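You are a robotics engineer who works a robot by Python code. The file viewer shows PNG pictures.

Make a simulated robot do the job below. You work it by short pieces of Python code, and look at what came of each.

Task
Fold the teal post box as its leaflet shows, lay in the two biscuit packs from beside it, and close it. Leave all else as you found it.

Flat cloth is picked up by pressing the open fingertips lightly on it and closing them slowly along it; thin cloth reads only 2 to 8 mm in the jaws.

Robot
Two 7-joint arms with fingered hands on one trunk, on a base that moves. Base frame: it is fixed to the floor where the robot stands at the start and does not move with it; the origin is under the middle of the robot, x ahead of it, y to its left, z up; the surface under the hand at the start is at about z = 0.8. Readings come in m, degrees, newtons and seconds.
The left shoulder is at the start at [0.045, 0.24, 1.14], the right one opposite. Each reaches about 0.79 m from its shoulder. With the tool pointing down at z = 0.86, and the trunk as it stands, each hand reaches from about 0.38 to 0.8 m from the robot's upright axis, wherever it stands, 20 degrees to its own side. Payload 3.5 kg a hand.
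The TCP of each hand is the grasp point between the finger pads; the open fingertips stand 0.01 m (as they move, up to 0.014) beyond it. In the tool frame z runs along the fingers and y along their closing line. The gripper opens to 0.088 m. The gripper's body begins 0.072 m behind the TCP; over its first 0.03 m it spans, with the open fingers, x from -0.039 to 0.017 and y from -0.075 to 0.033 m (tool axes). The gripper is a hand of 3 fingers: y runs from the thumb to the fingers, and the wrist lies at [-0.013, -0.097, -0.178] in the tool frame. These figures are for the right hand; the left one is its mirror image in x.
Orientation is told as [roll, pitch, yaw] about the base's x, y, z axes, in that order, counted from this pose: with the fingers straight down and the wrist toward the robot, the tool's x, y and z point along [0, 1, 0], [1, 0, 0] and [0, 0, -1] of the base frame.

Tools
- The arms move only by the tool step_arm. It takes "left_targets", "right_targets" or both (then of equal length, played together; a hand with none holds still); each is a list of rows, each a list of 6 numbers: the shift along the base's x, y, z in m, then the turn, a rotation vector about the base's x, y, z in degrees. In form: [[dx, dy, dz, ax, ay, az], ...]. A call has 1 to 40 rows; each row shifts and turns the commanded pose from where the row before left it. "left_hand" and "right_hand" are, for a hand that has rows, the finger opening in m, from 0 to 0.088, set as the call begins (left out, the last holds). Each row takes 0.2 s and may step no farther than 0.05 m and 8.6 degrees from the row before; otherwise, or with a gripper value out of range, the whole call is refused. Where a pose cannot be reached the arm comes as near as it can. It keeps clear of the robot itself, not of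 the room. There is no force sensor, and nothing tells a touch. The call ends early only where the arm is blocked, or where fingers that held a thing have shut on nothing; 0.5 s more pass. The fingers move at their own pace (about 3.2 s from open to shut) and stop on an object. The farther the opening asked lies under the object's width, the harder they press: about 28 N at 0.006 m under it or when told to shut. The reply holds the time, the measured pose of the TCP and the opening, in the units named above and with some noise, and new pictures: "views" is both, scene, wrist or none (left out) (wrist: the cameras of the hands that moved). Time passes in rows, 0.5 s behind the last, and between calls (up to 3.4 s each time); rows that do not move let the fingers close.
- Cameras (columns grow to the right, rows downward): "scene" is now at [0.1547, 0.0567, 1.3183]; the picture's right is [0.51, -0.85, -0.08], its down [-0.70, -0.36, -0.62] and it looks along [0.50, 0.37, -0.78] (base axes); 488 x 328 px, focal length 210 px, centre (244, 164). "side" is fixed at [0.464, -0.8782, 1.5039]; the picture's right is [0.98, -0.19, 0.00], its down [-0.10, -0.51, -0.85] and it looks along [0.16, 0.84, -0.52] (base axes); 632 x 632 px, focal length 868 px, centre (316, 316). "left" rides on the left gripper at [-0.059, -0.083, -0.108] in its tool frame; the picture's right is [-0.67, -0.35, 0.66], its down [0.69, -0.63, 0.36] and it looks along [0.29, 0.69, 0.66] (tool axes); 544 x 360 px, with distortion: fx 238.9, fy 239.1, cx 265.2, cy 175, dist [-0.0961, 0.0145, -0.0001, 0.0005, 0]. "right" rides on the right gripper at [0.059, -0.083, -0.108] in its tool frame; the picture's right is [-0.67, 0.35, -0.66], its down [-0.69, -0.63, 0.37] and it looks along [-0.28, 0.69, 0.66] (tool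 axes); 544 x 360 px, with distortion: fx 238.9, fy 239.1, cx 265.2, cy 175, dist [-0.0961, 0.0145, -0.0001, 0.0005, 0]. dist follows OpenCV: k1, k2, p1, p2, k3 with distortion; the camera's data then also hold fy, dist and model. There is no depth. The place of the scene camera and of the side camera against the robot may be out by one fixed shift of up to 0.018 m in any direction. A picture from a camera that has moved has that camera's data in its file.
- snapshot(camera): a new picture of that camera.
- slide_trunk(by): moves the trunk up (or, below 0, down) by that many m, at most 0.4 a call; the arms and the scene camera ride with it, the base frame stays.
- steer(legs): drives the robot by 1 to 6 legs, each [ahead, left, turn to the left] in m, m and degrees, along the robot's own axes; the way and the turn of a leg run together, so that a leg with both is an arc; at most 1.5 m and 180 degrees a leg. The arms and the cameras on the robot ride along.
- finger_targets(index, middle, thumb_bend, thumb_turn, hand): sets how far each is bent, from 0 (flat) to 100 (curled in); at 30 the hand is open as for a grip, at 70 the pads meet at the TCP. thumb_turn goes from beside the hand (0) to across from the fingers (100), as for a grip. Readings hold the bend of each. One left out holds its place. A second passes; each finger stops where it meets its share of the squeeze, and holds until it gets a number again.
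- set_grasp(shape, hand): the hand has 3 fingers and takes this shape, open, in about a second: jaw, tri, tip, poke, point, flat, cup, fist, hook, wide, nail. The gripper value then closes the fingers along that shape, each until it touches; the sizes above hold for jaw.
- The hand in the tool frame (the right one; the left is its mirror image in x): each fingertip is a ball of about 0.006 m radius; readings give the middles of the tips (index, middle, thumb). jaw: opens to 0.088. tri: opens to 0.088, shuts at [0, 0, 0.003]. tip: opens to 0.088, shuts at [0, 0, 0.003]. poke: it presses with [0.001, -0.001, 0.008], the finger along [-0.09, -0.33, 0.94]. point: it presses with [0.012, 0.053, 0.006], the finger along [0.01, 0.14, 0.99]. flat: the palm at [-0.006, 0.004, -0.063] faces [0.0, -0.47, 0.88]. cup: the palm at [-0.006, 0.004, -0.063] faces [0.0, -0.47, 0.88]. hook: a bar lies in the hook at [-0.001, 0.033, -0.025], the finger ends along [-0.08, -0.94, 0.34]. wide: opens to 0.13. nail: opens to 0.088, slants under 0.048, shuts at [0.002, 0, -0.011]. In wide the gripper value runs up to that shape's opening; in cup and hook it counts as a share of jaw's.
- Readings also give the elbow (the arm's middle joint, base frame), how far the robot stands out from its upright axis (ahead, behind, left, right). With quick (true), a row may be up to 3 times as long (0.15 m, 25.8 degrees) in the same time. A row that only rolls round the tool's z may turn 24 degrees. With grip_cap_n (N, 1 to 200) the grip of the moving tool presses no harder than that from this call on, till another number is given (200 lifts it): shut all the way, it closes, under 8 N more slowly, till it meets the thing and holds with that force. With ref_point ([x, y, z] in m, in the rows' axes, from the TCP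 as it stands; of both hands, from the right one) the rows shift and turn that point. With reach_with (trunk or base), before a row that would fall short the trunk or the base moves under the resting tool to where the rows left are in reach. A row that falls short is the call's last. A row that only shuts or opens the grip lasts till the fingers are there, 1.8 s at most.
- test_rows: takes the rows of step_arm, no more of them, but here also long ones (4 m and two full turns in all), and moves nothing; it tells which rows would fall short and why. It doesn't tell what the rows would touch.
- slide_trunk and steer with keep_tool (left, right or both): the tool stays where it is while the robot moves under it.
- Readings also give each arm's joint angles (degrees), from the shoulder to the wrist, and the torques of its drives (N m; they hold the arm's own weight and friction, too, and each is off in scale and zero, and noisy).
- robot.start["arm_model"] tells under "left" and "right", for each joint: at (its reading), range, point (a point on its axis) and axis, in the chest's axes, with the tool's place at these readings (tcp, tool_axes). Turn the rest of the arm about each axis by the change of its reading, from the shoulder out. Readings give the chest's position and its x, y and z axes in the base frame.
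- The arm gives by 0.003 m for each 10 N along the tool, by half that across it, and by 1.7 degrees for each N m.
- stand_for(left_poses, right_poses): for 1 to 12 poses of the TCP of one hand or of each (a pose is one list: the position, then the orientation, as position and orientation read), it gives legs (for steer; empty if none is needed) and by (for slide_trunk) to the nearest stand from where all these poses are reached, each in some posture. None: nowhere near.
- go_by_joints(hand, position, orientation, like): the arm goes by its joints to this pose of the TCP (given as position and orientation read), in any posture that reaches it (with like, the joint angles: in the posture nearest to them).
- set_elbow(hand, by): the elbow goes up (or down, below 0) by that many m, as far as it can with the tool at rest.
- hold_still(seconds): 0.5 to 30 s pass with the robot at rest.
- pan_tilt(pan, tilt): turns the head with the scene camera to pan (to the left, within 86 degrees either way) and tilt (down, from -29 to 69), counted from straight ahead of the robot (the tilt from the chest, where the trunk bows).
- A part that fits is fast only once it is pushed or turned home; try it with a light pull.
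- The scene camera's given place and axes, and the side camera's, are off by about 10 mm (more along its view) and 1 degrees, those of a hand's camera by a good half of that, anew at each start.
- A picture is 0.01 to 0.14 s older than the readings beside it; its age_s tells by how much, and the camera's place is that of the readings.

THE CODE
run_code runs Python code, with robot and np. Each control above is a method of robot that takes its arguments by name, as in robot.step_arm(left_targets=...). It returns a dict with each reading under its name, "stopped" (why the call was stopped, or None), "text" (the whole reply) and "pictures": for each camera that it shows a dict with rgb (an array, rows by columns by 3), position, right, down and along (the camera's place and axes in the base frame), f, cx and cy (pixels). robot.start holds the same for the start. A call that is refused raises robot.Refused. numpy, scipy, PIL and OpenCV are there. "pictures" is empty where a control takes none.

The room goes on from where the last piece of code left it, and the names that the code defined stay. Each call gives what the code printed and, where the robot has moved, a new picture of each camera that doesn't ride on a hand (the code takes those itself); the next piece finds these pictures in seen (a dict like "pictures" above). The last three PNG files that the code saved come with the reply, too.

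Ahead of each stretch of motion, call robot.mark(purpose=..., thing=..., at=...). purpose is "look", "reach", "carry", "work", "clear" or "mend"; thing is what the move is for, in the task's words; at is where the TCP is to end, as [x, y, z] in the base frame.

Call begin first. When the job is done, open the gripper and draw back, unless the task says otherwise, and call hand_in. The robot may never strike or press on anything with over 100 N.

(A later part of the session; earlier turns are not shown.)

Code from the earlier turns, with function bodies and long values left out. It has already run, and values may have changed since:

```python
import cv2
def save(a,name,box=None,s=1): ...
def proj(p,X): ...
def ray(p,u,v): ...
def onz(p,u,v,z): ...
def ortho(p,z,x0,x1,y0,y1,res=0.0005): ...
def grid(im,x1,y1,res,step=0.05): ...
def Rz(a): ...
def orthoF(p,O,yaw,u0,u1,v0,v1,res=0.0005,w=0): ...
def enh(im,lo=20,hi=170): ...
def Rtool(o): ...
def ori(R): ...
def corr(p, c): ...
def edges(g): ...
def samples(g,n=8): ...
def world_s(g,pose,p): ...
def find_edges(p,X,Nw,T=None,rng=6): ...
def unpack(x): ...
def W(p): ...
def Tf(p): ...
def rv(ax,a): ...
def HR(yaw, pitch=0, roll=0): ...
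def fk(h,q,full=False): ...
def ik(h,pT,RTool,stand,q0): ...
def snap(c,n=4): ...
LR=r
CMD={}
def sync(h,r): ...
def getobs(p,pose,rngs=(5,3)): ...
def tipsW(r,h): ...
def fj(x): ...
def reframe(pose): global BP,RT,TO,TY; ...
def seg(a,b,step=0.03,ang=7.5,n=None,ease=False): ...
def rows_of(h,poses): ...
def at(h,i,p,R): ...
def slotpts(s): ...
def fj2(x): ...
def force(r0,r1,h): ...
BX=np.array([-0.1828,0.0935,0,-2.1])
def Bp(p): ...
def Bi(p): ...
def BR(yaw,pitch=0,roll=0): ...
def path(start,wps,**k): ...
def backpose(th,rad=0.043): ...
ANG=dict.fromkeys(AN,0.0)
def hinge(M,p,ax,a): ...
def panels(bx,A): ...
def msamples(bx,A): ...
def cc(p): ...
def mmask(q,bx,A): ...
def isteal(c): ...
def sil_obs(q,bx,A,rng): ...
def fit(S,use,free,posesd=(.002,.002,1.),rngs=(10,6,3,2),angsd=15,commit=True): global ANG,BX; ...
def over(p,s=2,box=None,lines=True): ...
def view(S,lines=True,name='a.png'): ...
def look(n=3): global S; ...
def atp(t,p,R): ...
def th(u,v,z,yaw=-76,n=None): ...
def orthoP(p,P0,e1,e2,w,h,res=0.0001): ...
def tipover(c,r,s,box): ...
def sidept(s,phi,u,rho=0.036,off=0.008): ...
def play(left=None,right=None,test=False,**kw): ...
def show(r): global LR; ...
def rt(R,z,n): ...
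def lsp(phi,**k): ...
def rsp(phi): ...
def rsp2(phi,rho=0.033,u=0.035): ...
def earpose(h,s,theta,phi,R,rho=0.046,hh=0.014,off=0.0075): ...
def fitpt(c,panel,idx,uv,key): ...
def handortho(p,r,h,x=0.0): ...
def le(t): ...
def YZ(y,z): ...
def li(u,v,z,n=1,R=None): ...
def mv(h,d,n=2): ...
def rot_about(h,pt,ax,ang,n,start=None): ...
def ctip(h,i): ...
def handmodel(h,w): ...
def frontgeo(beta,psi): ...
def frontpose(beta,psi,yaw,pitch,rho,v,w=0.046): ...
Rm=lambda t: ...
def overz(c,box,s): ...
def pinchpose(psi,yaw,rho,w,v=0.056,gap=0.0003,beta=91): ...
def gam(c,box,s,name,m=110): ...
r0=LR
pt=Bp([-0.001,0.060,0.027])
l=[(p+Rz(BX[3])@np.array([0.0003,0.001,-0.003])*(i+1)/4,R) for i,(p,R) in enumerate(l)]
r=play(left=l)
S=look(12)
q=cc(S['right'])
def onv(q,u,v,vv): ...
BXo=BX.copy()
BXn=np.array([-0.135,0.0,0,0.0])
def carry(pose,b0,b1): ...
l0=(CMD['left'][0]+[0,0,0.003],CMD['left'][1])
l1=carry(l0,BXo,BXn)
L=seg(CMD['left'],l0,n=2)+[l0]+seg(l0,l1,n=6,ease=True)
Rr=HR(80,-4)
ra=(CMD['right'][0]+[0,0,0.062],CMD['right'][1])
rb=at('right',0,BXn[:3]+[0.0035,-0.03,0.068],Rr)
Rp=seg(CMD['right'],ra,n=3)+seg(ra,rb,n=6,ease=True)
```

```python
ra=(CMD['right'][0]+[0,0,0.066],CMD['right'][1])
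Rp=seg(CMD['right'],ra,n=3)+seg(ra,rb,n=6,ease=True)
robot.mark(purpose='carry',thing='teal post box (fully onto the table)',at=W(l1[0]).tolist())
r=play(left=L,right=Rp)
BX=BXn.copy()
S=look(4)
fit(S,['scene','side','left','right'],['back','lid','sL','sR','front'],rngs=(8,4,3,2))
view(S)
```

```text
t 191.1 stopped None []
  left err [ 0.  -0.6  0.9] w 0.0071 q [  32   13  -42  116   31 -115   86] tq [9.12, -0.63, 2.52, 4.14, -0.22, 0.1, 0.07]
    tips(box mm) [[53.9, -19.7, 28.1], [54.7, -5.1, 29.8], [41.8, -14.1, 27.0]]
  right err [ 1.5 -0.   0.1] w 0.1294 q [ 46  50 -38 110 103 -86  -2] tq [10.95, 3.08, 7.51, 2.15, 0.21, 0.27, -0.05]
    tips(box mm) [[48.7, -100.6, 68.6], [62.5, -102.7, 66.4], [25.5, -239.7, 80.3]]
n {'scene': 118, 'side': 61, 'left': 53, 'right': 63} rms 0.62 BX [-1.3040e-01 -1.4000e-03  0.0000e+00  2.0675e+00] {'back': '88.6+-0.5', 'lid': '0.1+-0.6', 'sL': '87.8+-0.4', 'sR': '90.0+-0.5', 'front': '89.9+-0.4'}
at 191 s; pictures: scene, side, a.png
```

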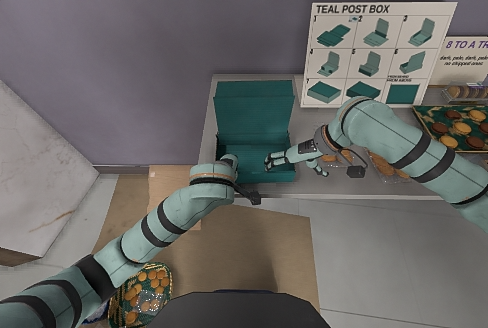

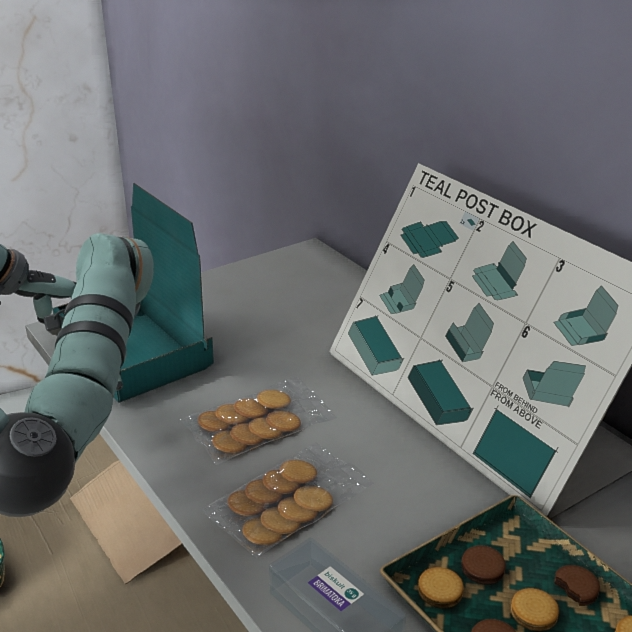

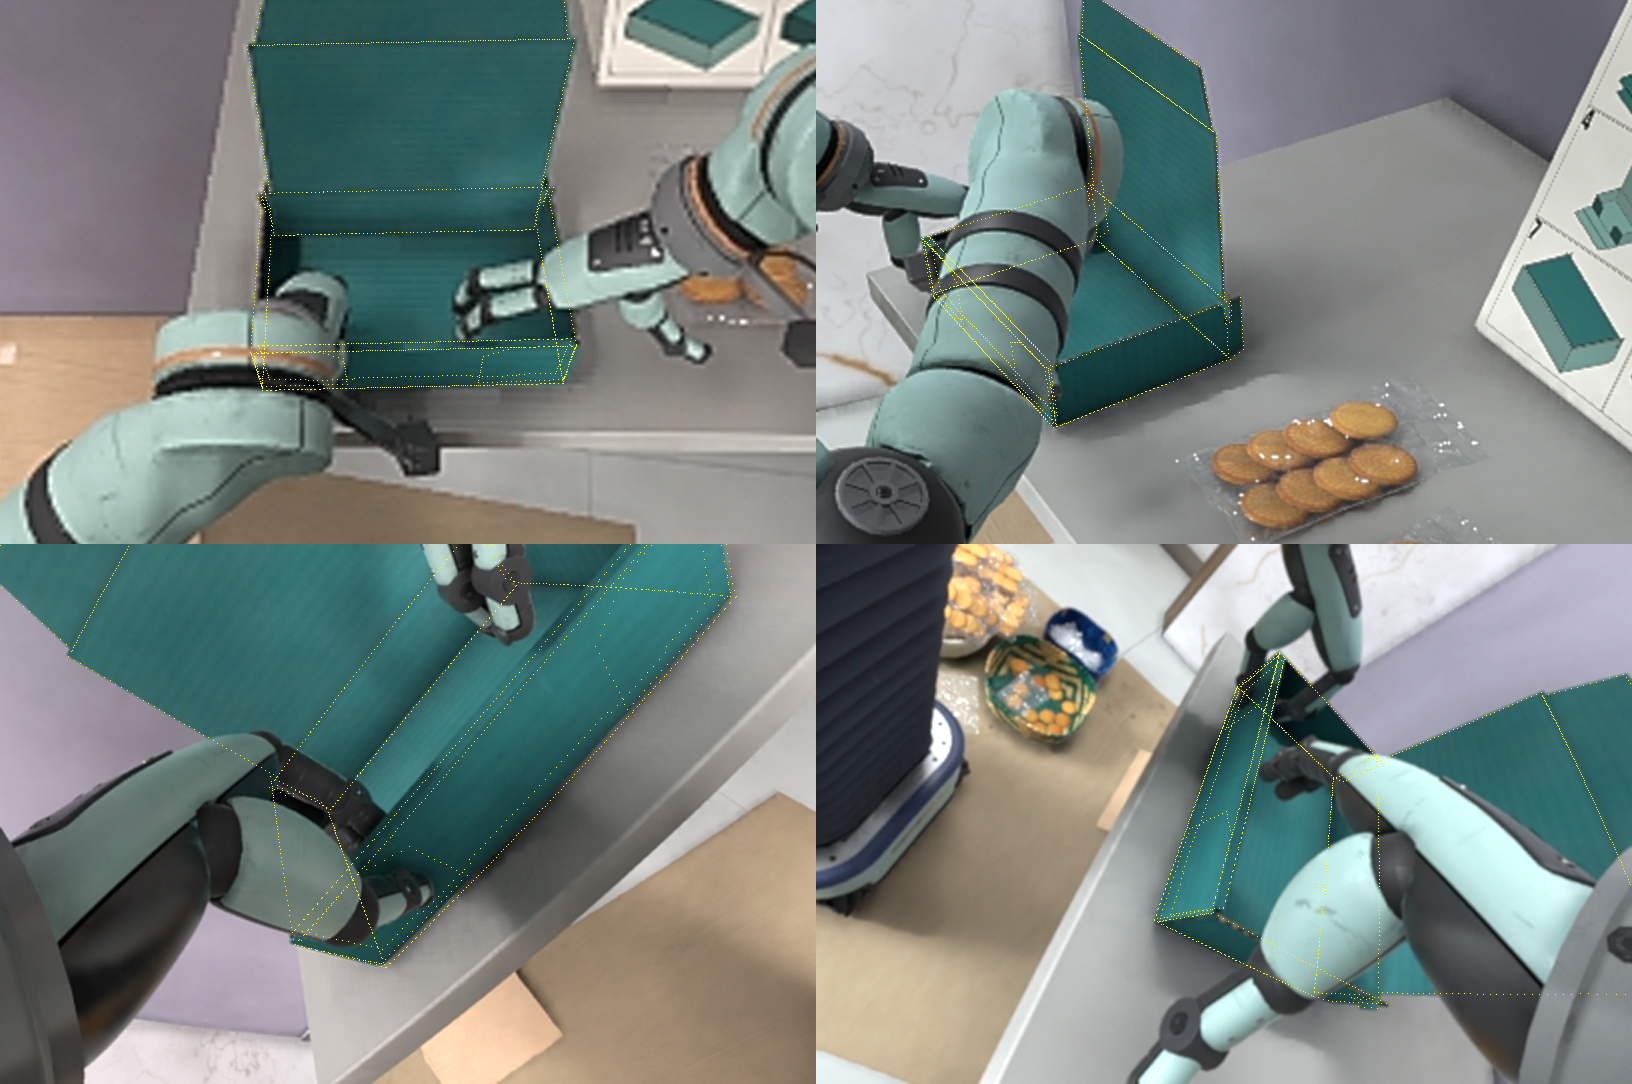

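```python
r0=LR
a=at('right',0,Bp([0.0018,-0.03,0.060]),Rr); b=at('right',0,Bp([0.0022,-0.03,0.0535]),Rr)
robot.mark(purpose='work',thing='top of the inner front wall (tabs into slots)',at=W(b[0]).tolist())
Rp=seg(CMD['right'],a,n=2)+seg(a,b,n=3)
r=play(left=[CMD['left']]*5,right=Rp,left_hand=0.0,grip_cap_n=10)
print(force(r0,r,'right'))
print([k for k in r if k not in r0])
S=look(6)
gam('left',(200,0,544,240),4,'b.png',130)
gam('right',(200,50,400,290),5,'a.png',130)
```

```text
t 192.6 stopped None []
  left err [ 0.1 -0.4  0.8] w 0.0063 q [  32   13  -42  116   31 -114   86] tq [9.77, -1.62, 2.33, 4.23, 0.07, 0.31, 0.09]
    tips(box mm) [[5.1, 53.7, 28.3], [6.0, 67.9, 29.4], [-9.3, 59.0, 25.5]]
  right err [0.3 0.3 2.6] w 0.1296 q [ 45  49 -38 108 101 -84  -4] tq [9.12, 2.53, 5.14, 1.69, 0.04, -0.02, -0.07]
    tips(box mm) [[3.9, -28.7, 57.6], [16.0, -32.1, 55.2], [-21.7, -169.1, 67.6]]
[-0.3  1.2 -6.1]
[]
at 193 s; pictures: scene, side, b.png, a.png
```

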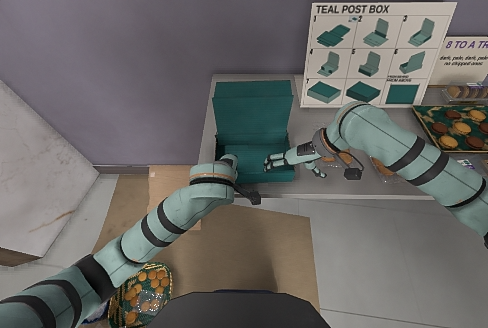

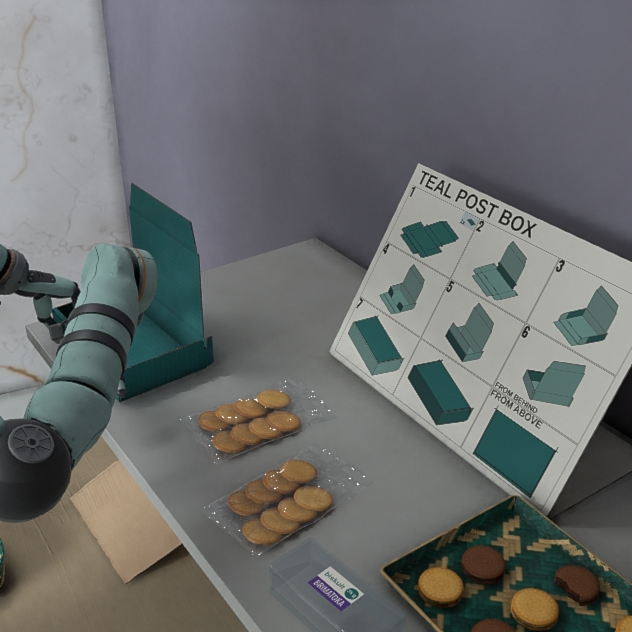

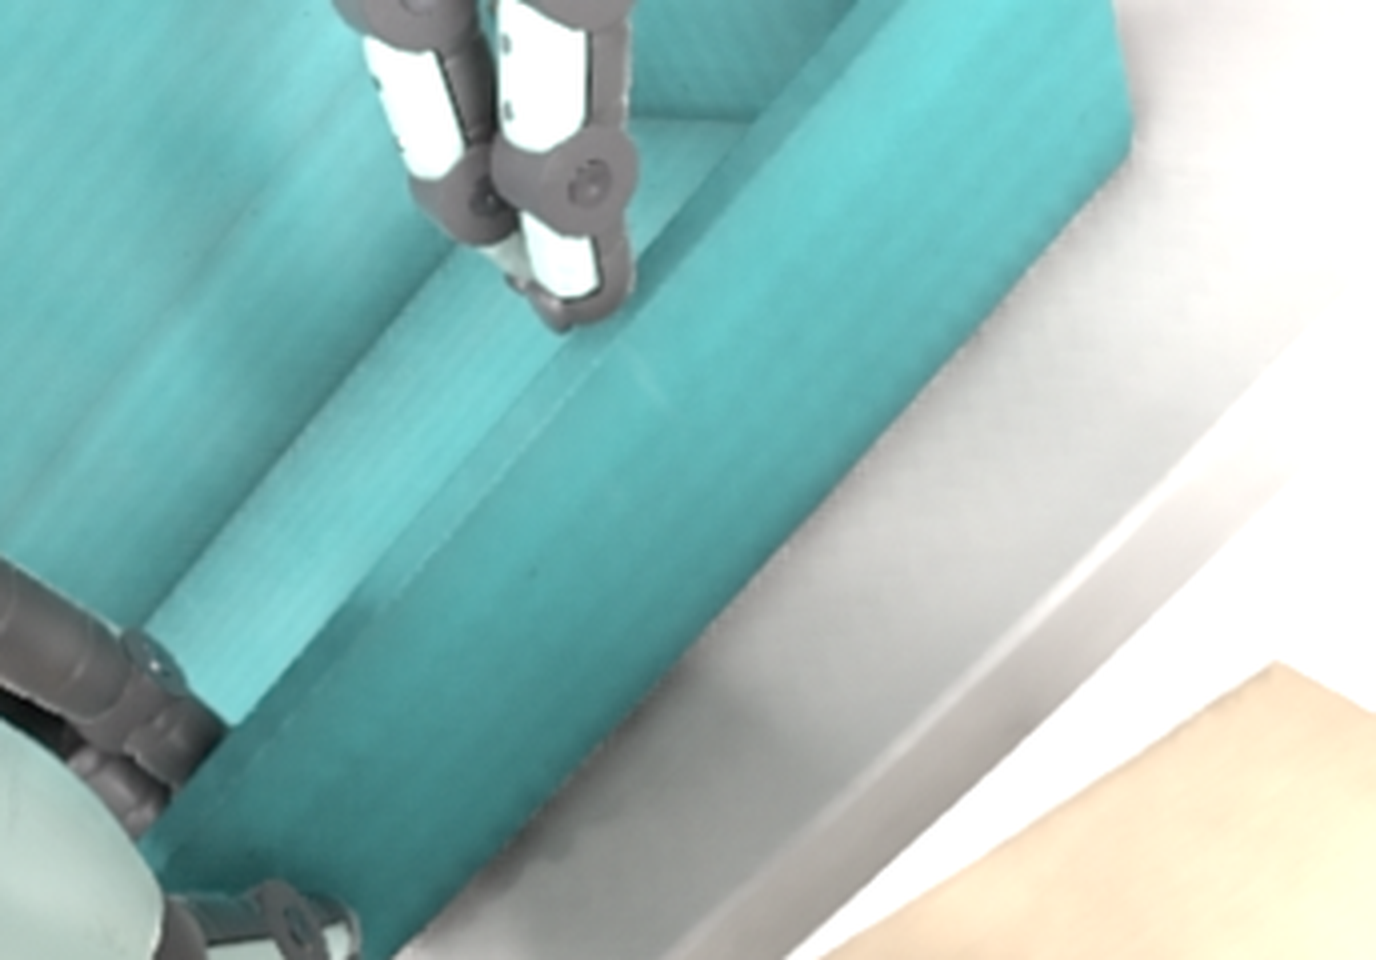

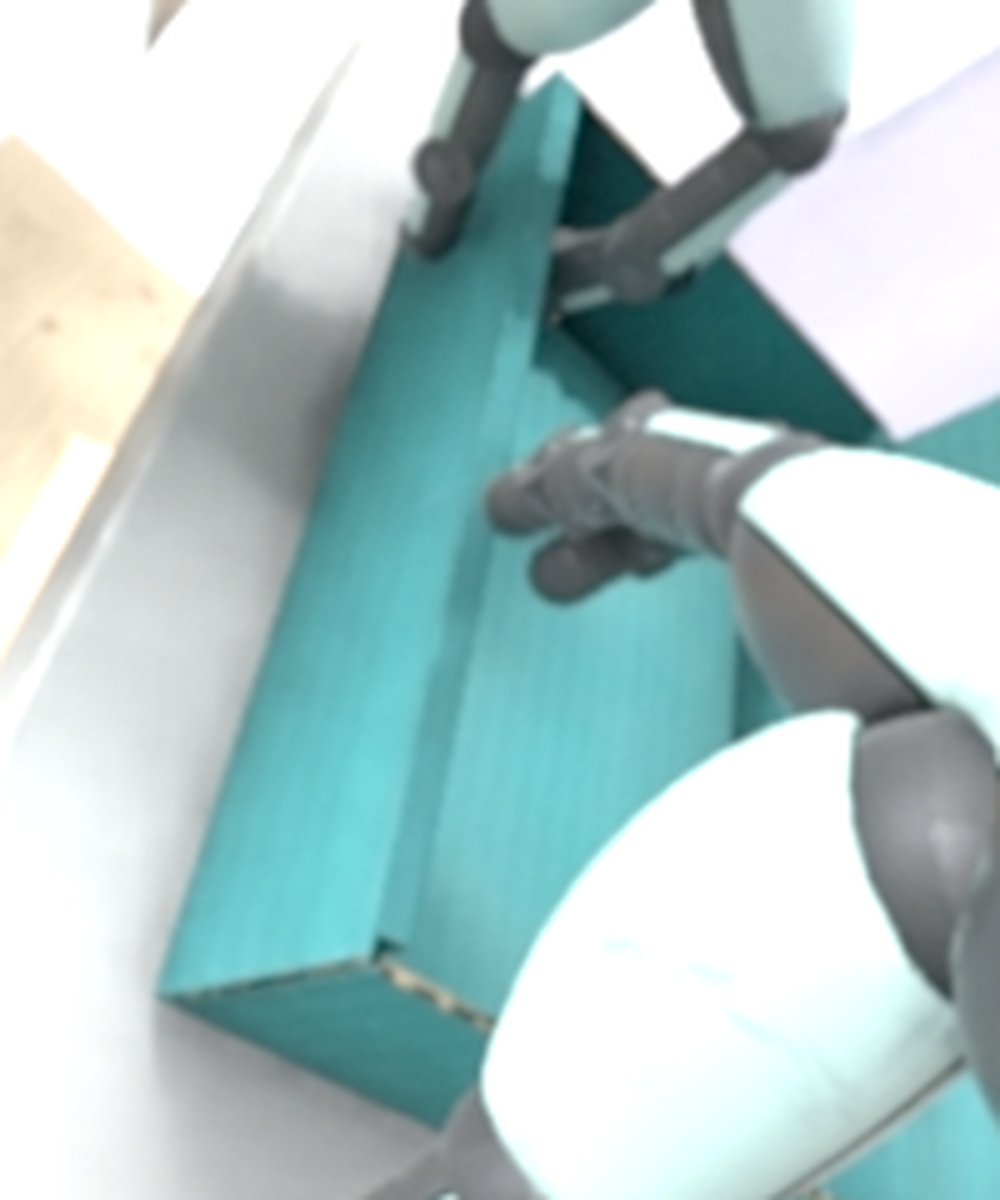

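```python
BX[0]-=0.0028
Sold=S
a=at('right',0,Bp([0.0012,-0.03,0.0555]),Rr); b=at('right',0,Bp([0.0012,-0.03,0.0495]),Rr)
Rp=seg(CMD['right'],a,n=1)+seg(a,b,n=3)
r=play(right=Rp)
print(force(r0,r,'right'))
print([k for k in r if k not in r0])
S=look(6)
gam('left',(200,0,544,240),4,'b.png',130)
gam('right',(200,50,400,290),5,'a.png',130)
```

```text
t 193.9 stopped None []
  left err [-0.1 -0.7  0.8] w 0.0063 q [  32   13  -42  116   31 -114   86] tq [9.71, -1.45, 2.26, 4.63, -0.02, 0.28, 0.08]
    tips(box mm) [[7.9, 53.8, 27.9], [8.6, 67.5, 29.4], [-6.8, 58.7, 25.5]]
  right err [1.7 0.8 4.4] w 0.1293 q [ 44  49 -38 108 101 -83  -5] tq [6.65, 2.61, 2.82, 1.0, -0.42, -0.46, -0.17]
    tips(box mm) [[3.6, -27.1, 58.0], [16.5, -31.8, 54.1], [-21.4, -168.8, 64.3]]
[  0.2   1.8 -12.9]
[]
at 194 s; pictures: scene, side, b.png, a.png
```

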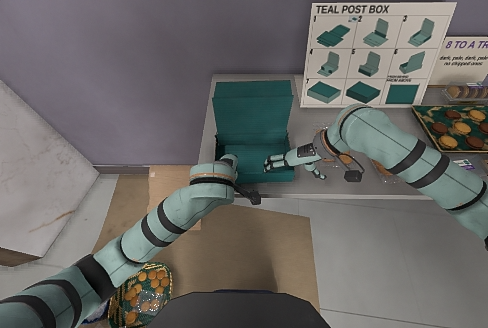

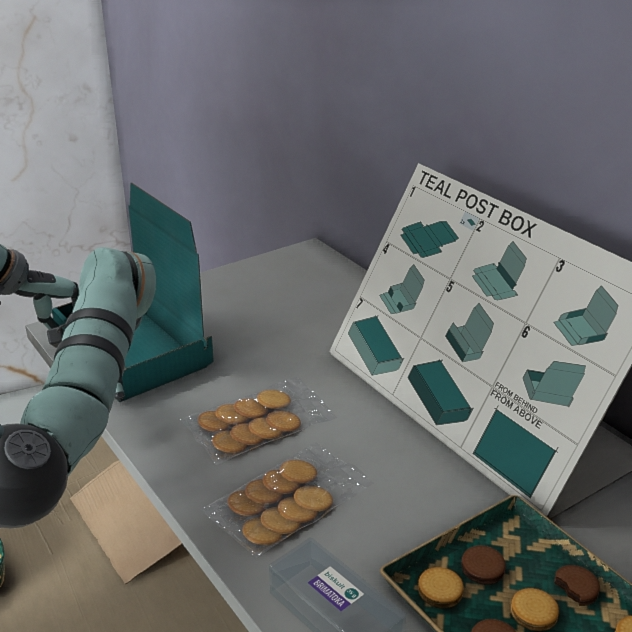

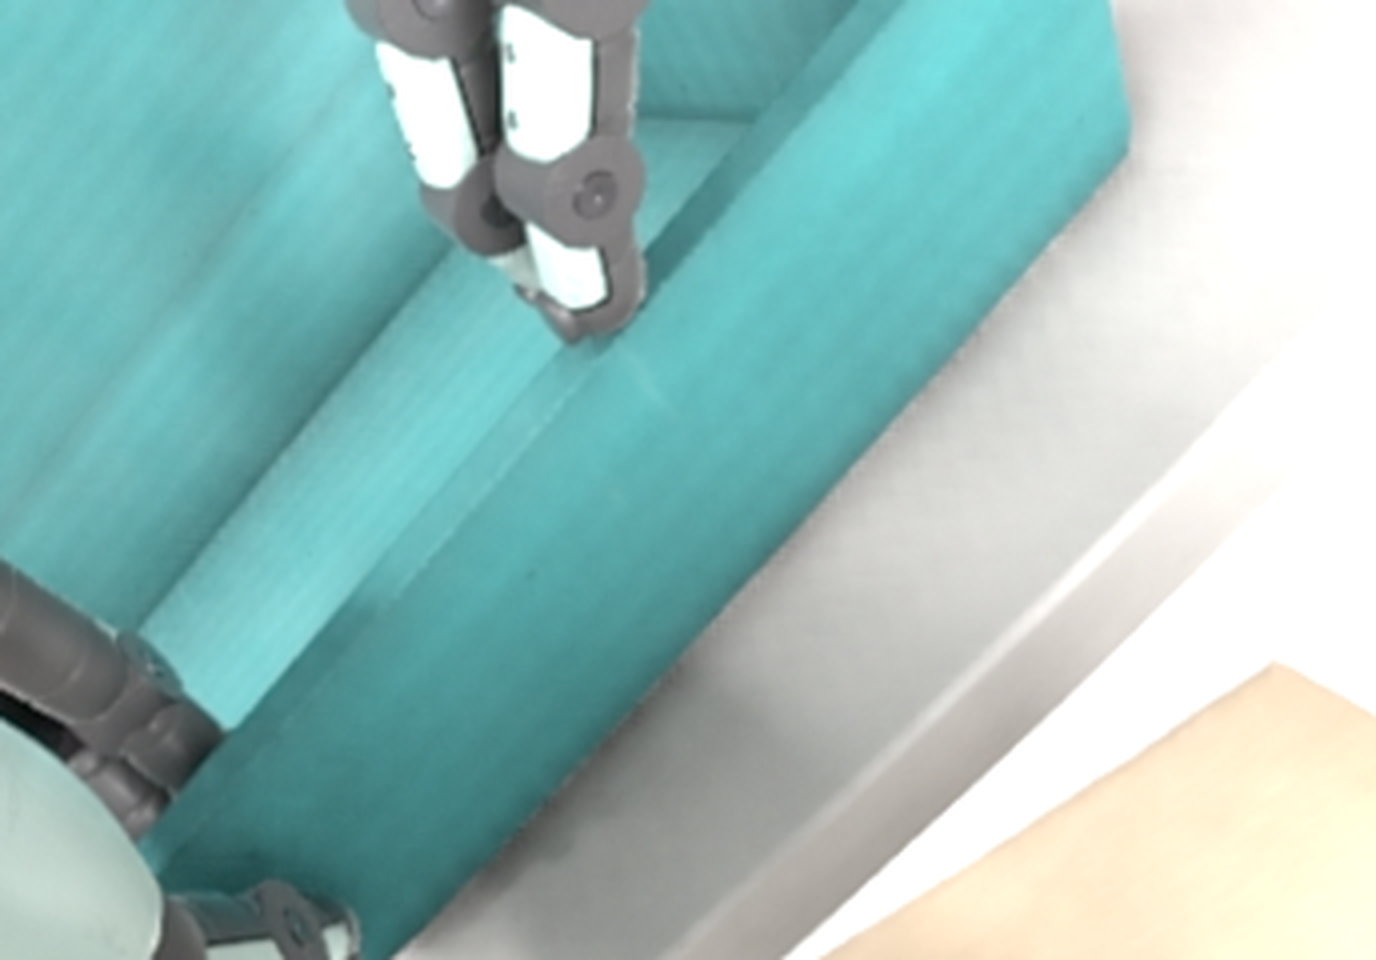

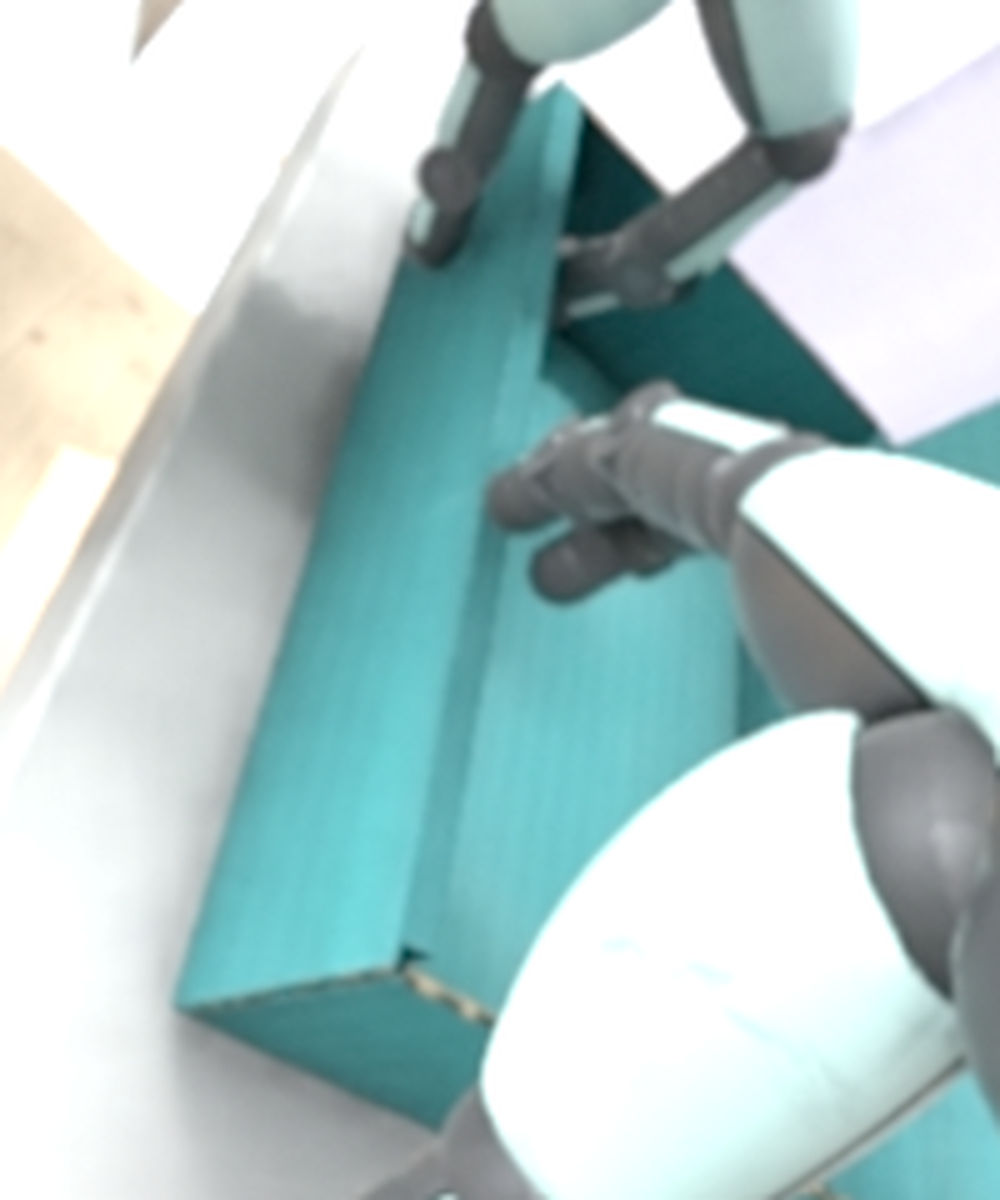

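```python
def prof(p):
    # profile across the front wall's top in the left camera (fixed pixel lines)
    a=p['f32'][...,1]; out=[]
    for (x,y) in [(285,152),(310,120),(385,33)]:
        t=np.array([0.66,-0.75]); n=np.array([0.75,0.66])
        s=np.arange(-12,70,0.25); w=np.arange(-8,8.1,1)
        P=np.array([x,y])+s[:,None,None]*n+w[None,:,None]*t
        out.append(cv2.remap(a,P[...,0].astype(np.float32),P[...,1].astype(np.float32),cv2.INTER_CUBIC).mean(1))
    return s,np.array(out)
PR=[prof(Sold['left']),prof(S['left'])]
b=at('right',0,Bp([0.0008,-0.03,0.0465]),Rr)
r=play(left=[CMD['left']]*3,right=seg(CMD['right'],b,n=3),left_hand=0.0,grip_cap_n=3)
print(force(r0,r,'right'))
print([k for k in r if k not in r0])
S=look(6); PR.append(prof(S['left']))
for s,P in PR:
    o=[]
    for p in P:
        d=np.gradient(p); i=np.argmin(d[:80]); w=np.clip(-d[i-6:i+7],0,None); o.append((s[i-6:i+7]*w).sum()/w.sum())
    print(np.round(o,2))
gam('left',(200,0,544,240),4,'b.png',130)
gam('right',(200,50,400,290),5,'a.png',130)
```

```text
t 195.9 stopped None []
  left err [-0.3 -0.1  0.9] w 0.0058 q [  32   13  -42  116   31 -114   86] tq [9.43, -0.01, 2.63, 4.0, -0.35, 0.03, 0.0]
    tips(box mm) [[8.6, 53.3, 26.8], [10.3, 67.4, 27.1], [-7.3, 59.1, 26.4]]
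  right err [-0.3  1.5  6.5] w 0.1293 q [ 43  49 -38 108 101 -82  -6] tq [4.11, 3.07, 0.35, -0.46, -1.09, -1.38, -0.15]
    tips(box mm) [[1.6, -27.2, 56.9], [14.4, -31.3, 54.1], [-25.8, -167.6, 61.8]]
[  0.1   0.3 -20.4]
[]
code89:19: RuntimeWarning: invalid value encountered in scalar divide
  d=np.gradient(p); i=np.argmin(d[:80]); w=np.clip(-d[i-6:i+7],0,None); o.append((s[i-6:i+7]*w).sum()/w.sum())
[-1.17  0.18   nan]
[-1.07  0.34  0.05]
[0.04 1.73 1.5 ]
at 196 s; pictures: scene, side, b.png, a.png
```

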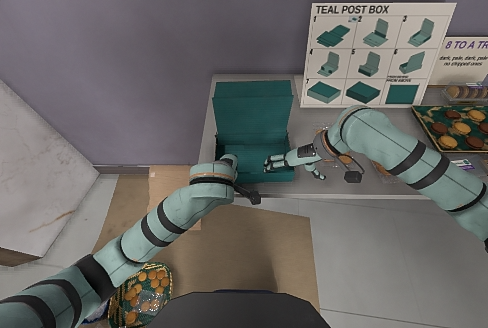

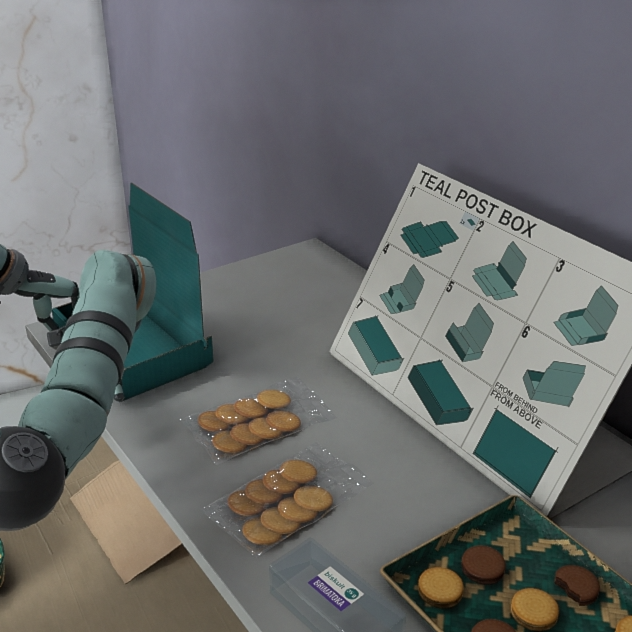

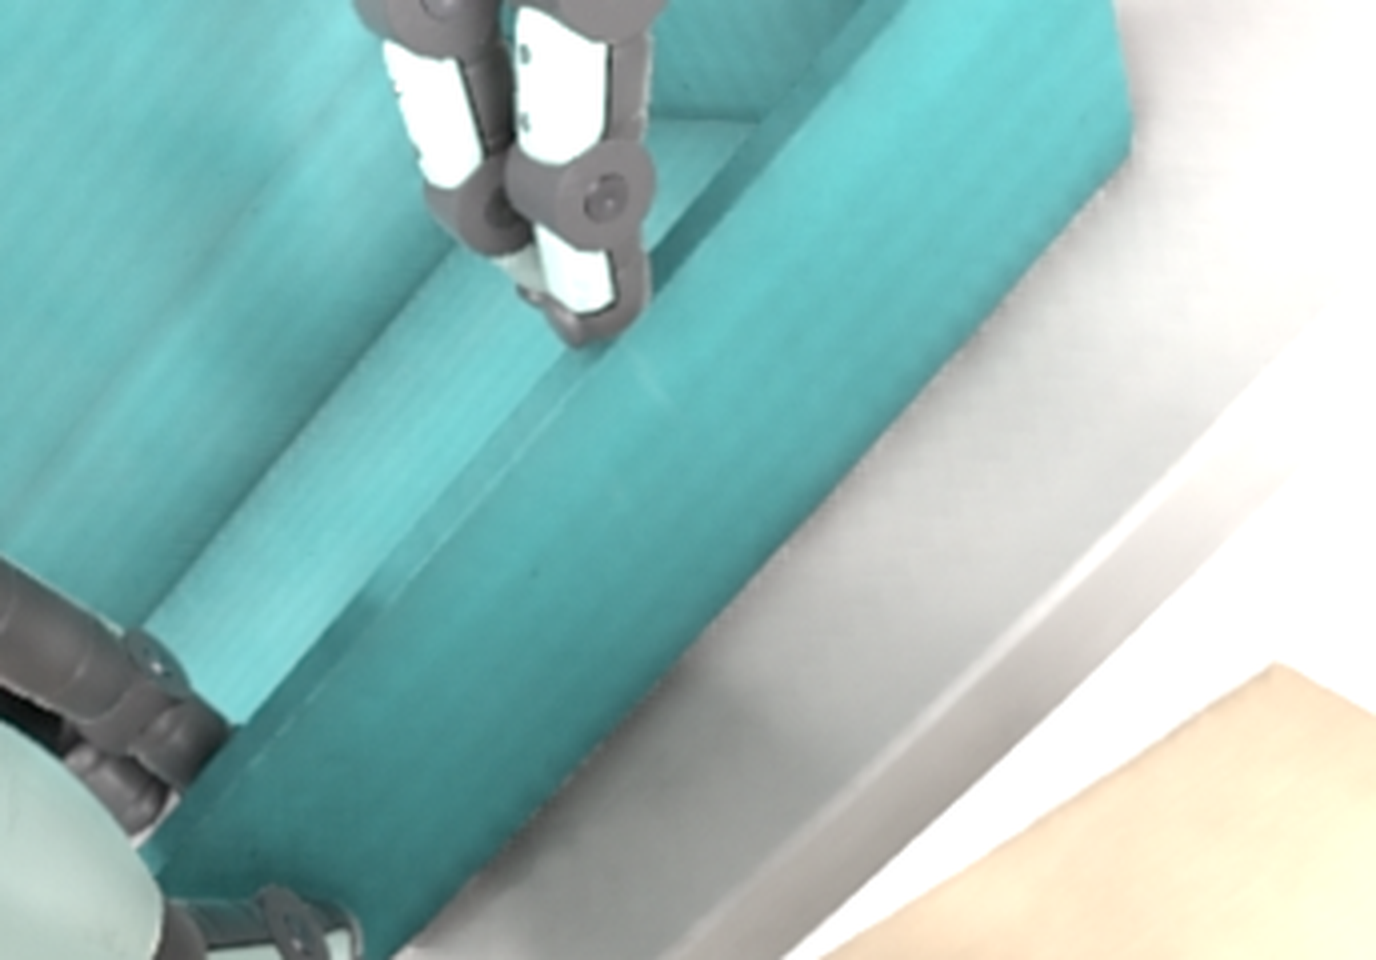

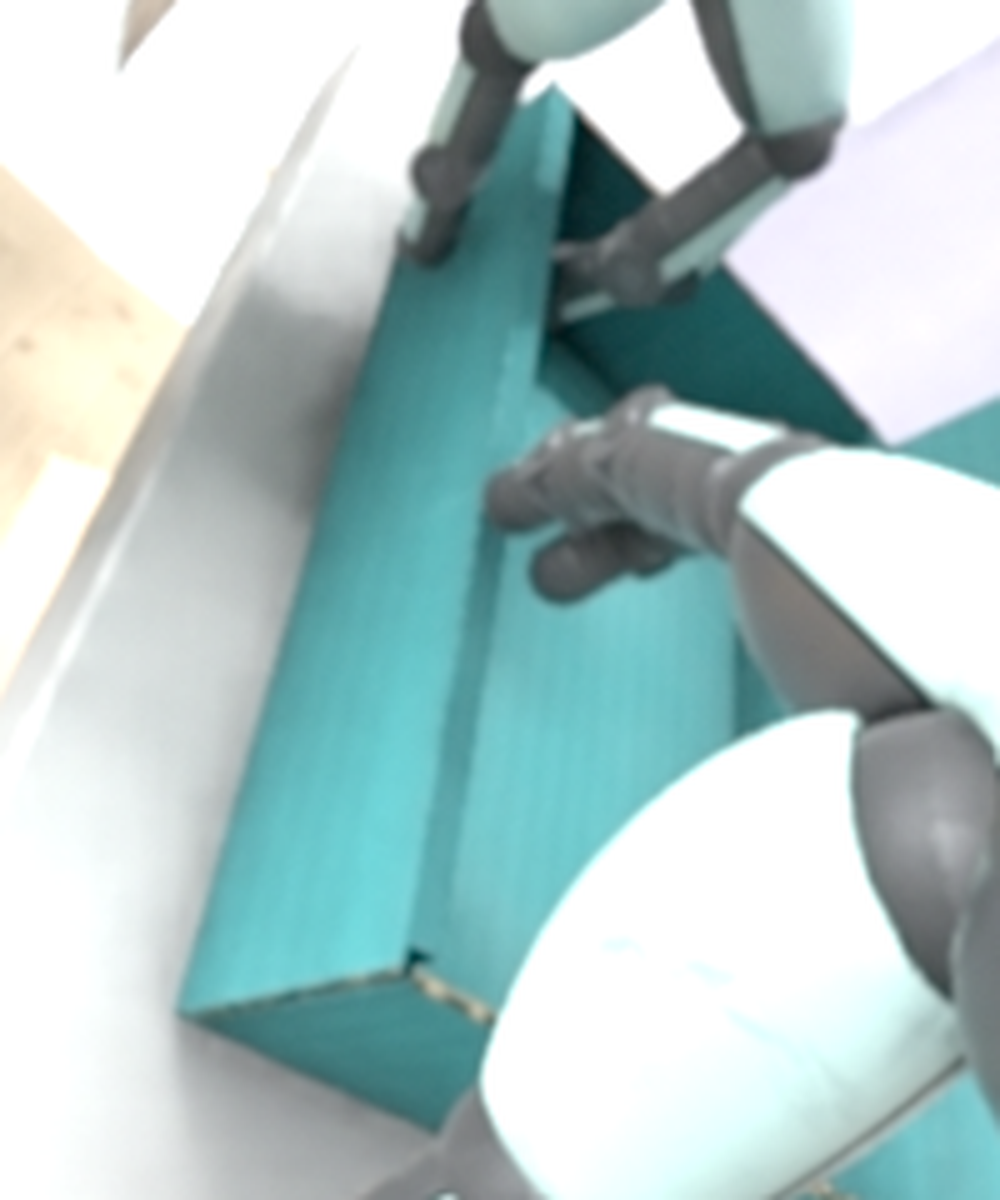

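```python
ra=(CMD['right'][0]+[0,0,0.02],CMD['right'][1]); rb=(Bp([0.097,-0.095,0.05]),HR(86,0))
robot.mark(purpose='clear',thing='inner front wall of the post box',at=W(rb[0]).tolist())
Rp=[CMD['right']]*2+seg(CMD['right'],ra,n=2)+seg(ra,rb,n=4)
r=play(left=[CMD['left']]*8,right=Rp,left_hand=0.034,grip_cap_n=200)
S=look(10)
view(S)
gam('right',(130,0,400,200),5,'b.png',130)
```

```text
t 199.5 stopped None []
  left err [1.5 1.3 2.7] w 0.0324 q [  32   13  -42  116   31 -114   86] tq [8.96, -0.33, 2.58, 3.61, -0.18, 0.17, 0.04]
    tips(box mm) [[25.8, 53.3, 30.8], [27.2, 67.7, 30.5], [-20.4, 63.9, 25.0]]
  right err [-1.1  1.   1.5] w 0.1292 q [ 57  38 -36  77 112 -89 -26] tq [14.59, 3.32, 7.14, 3.84, 0.32, 0.32, -0.05]
    tips(box mm) [[98.2, -23.6, 64.0], [112.1, -24.2, 62.3], [87.0, -164.3, 64.4]]
at 199 s; pictures: scene, side, a.png, b.png
```

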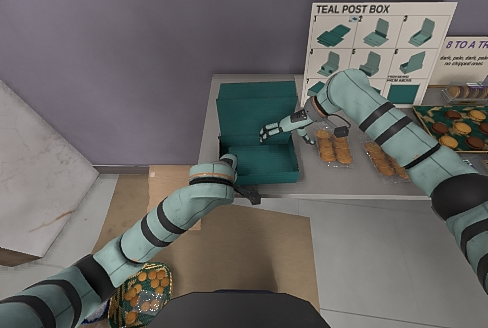

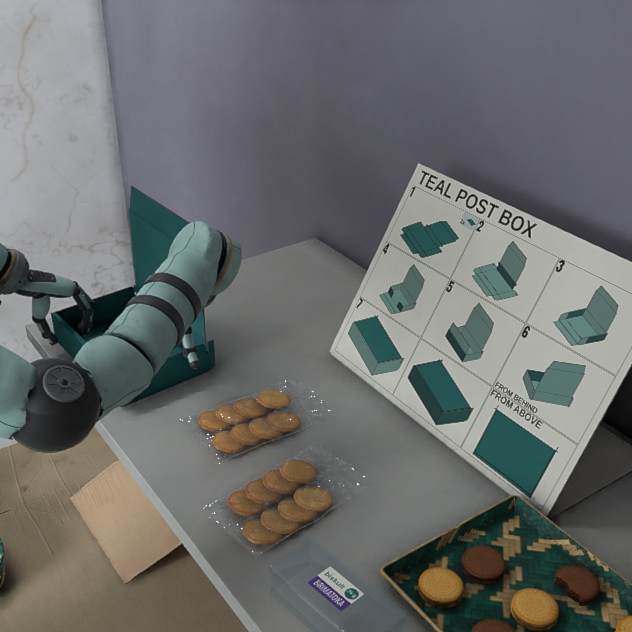

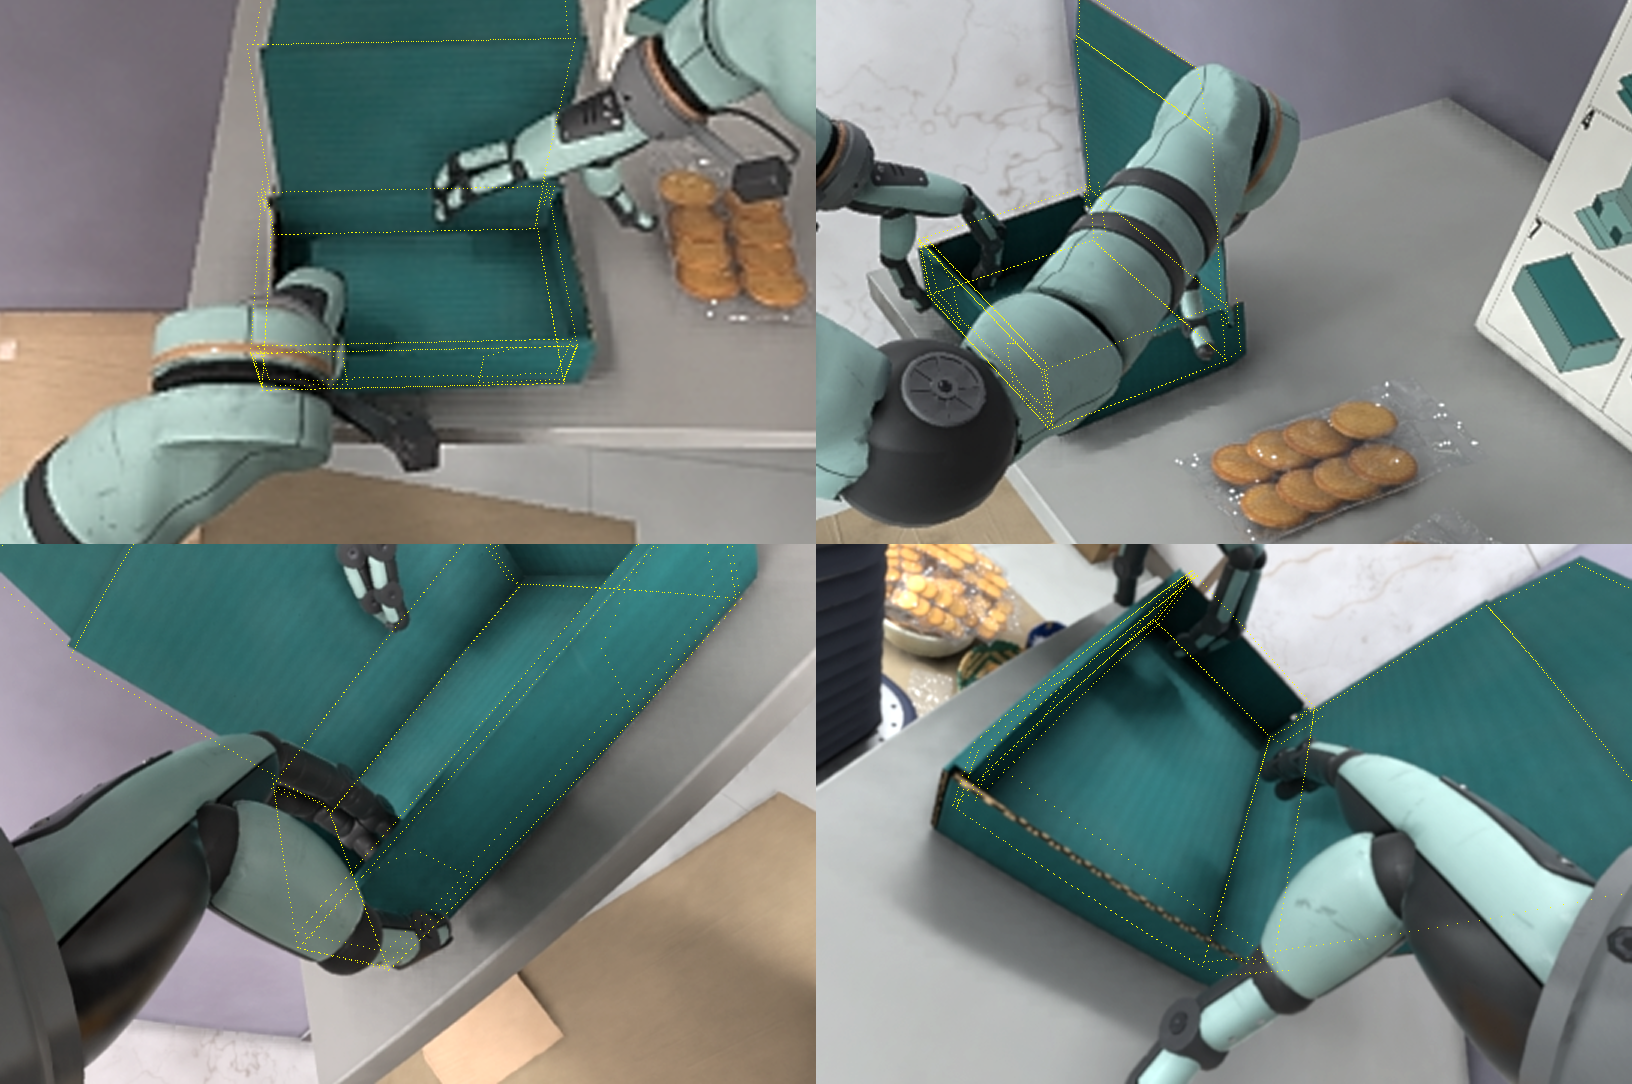

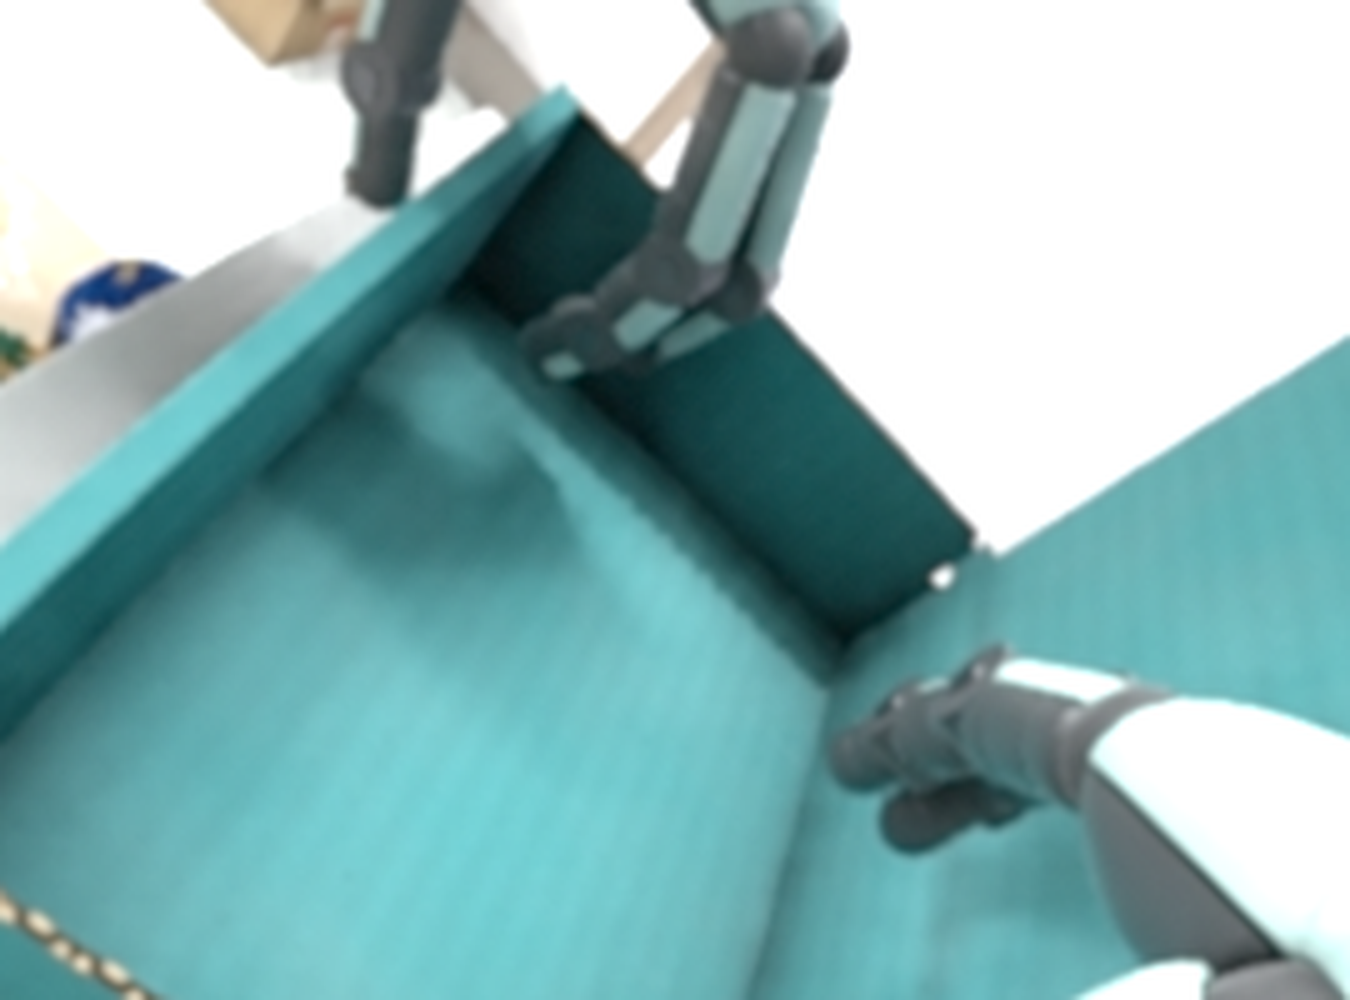

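```python
print([l for l in r['text'].split('\n') if not l.startswith(('left','right','chest','robot','head','stands','trunk','time'))])
BX[1]-=0.009; ANG['top']=ANG['inner']=89
fit(S,['scene','side','left','right'],['back','lid','sL','sR','front'],posesd=(.004,.004,2),rngs=(8,4,3,2))
gam('right',(70,10,270,200),7,'b.png',90)
save(overz('right',(70,10,270,200),7),'a.png')
```

```text
[]
n {'scene': 122, 'side': 72, 'left': 28, 'right': 66} rms 0.6 BX [-0.1357 -0.0132  0.      3.7464] {'back': '87.7+-0.4', 'lid': '1.2+-0.5', 'sL': '90.2+-0.6', 'sR': '90.3+-0.6', 'front': '91.4+-0.3'}
at 199 s; pictures: b.png, a.png
```

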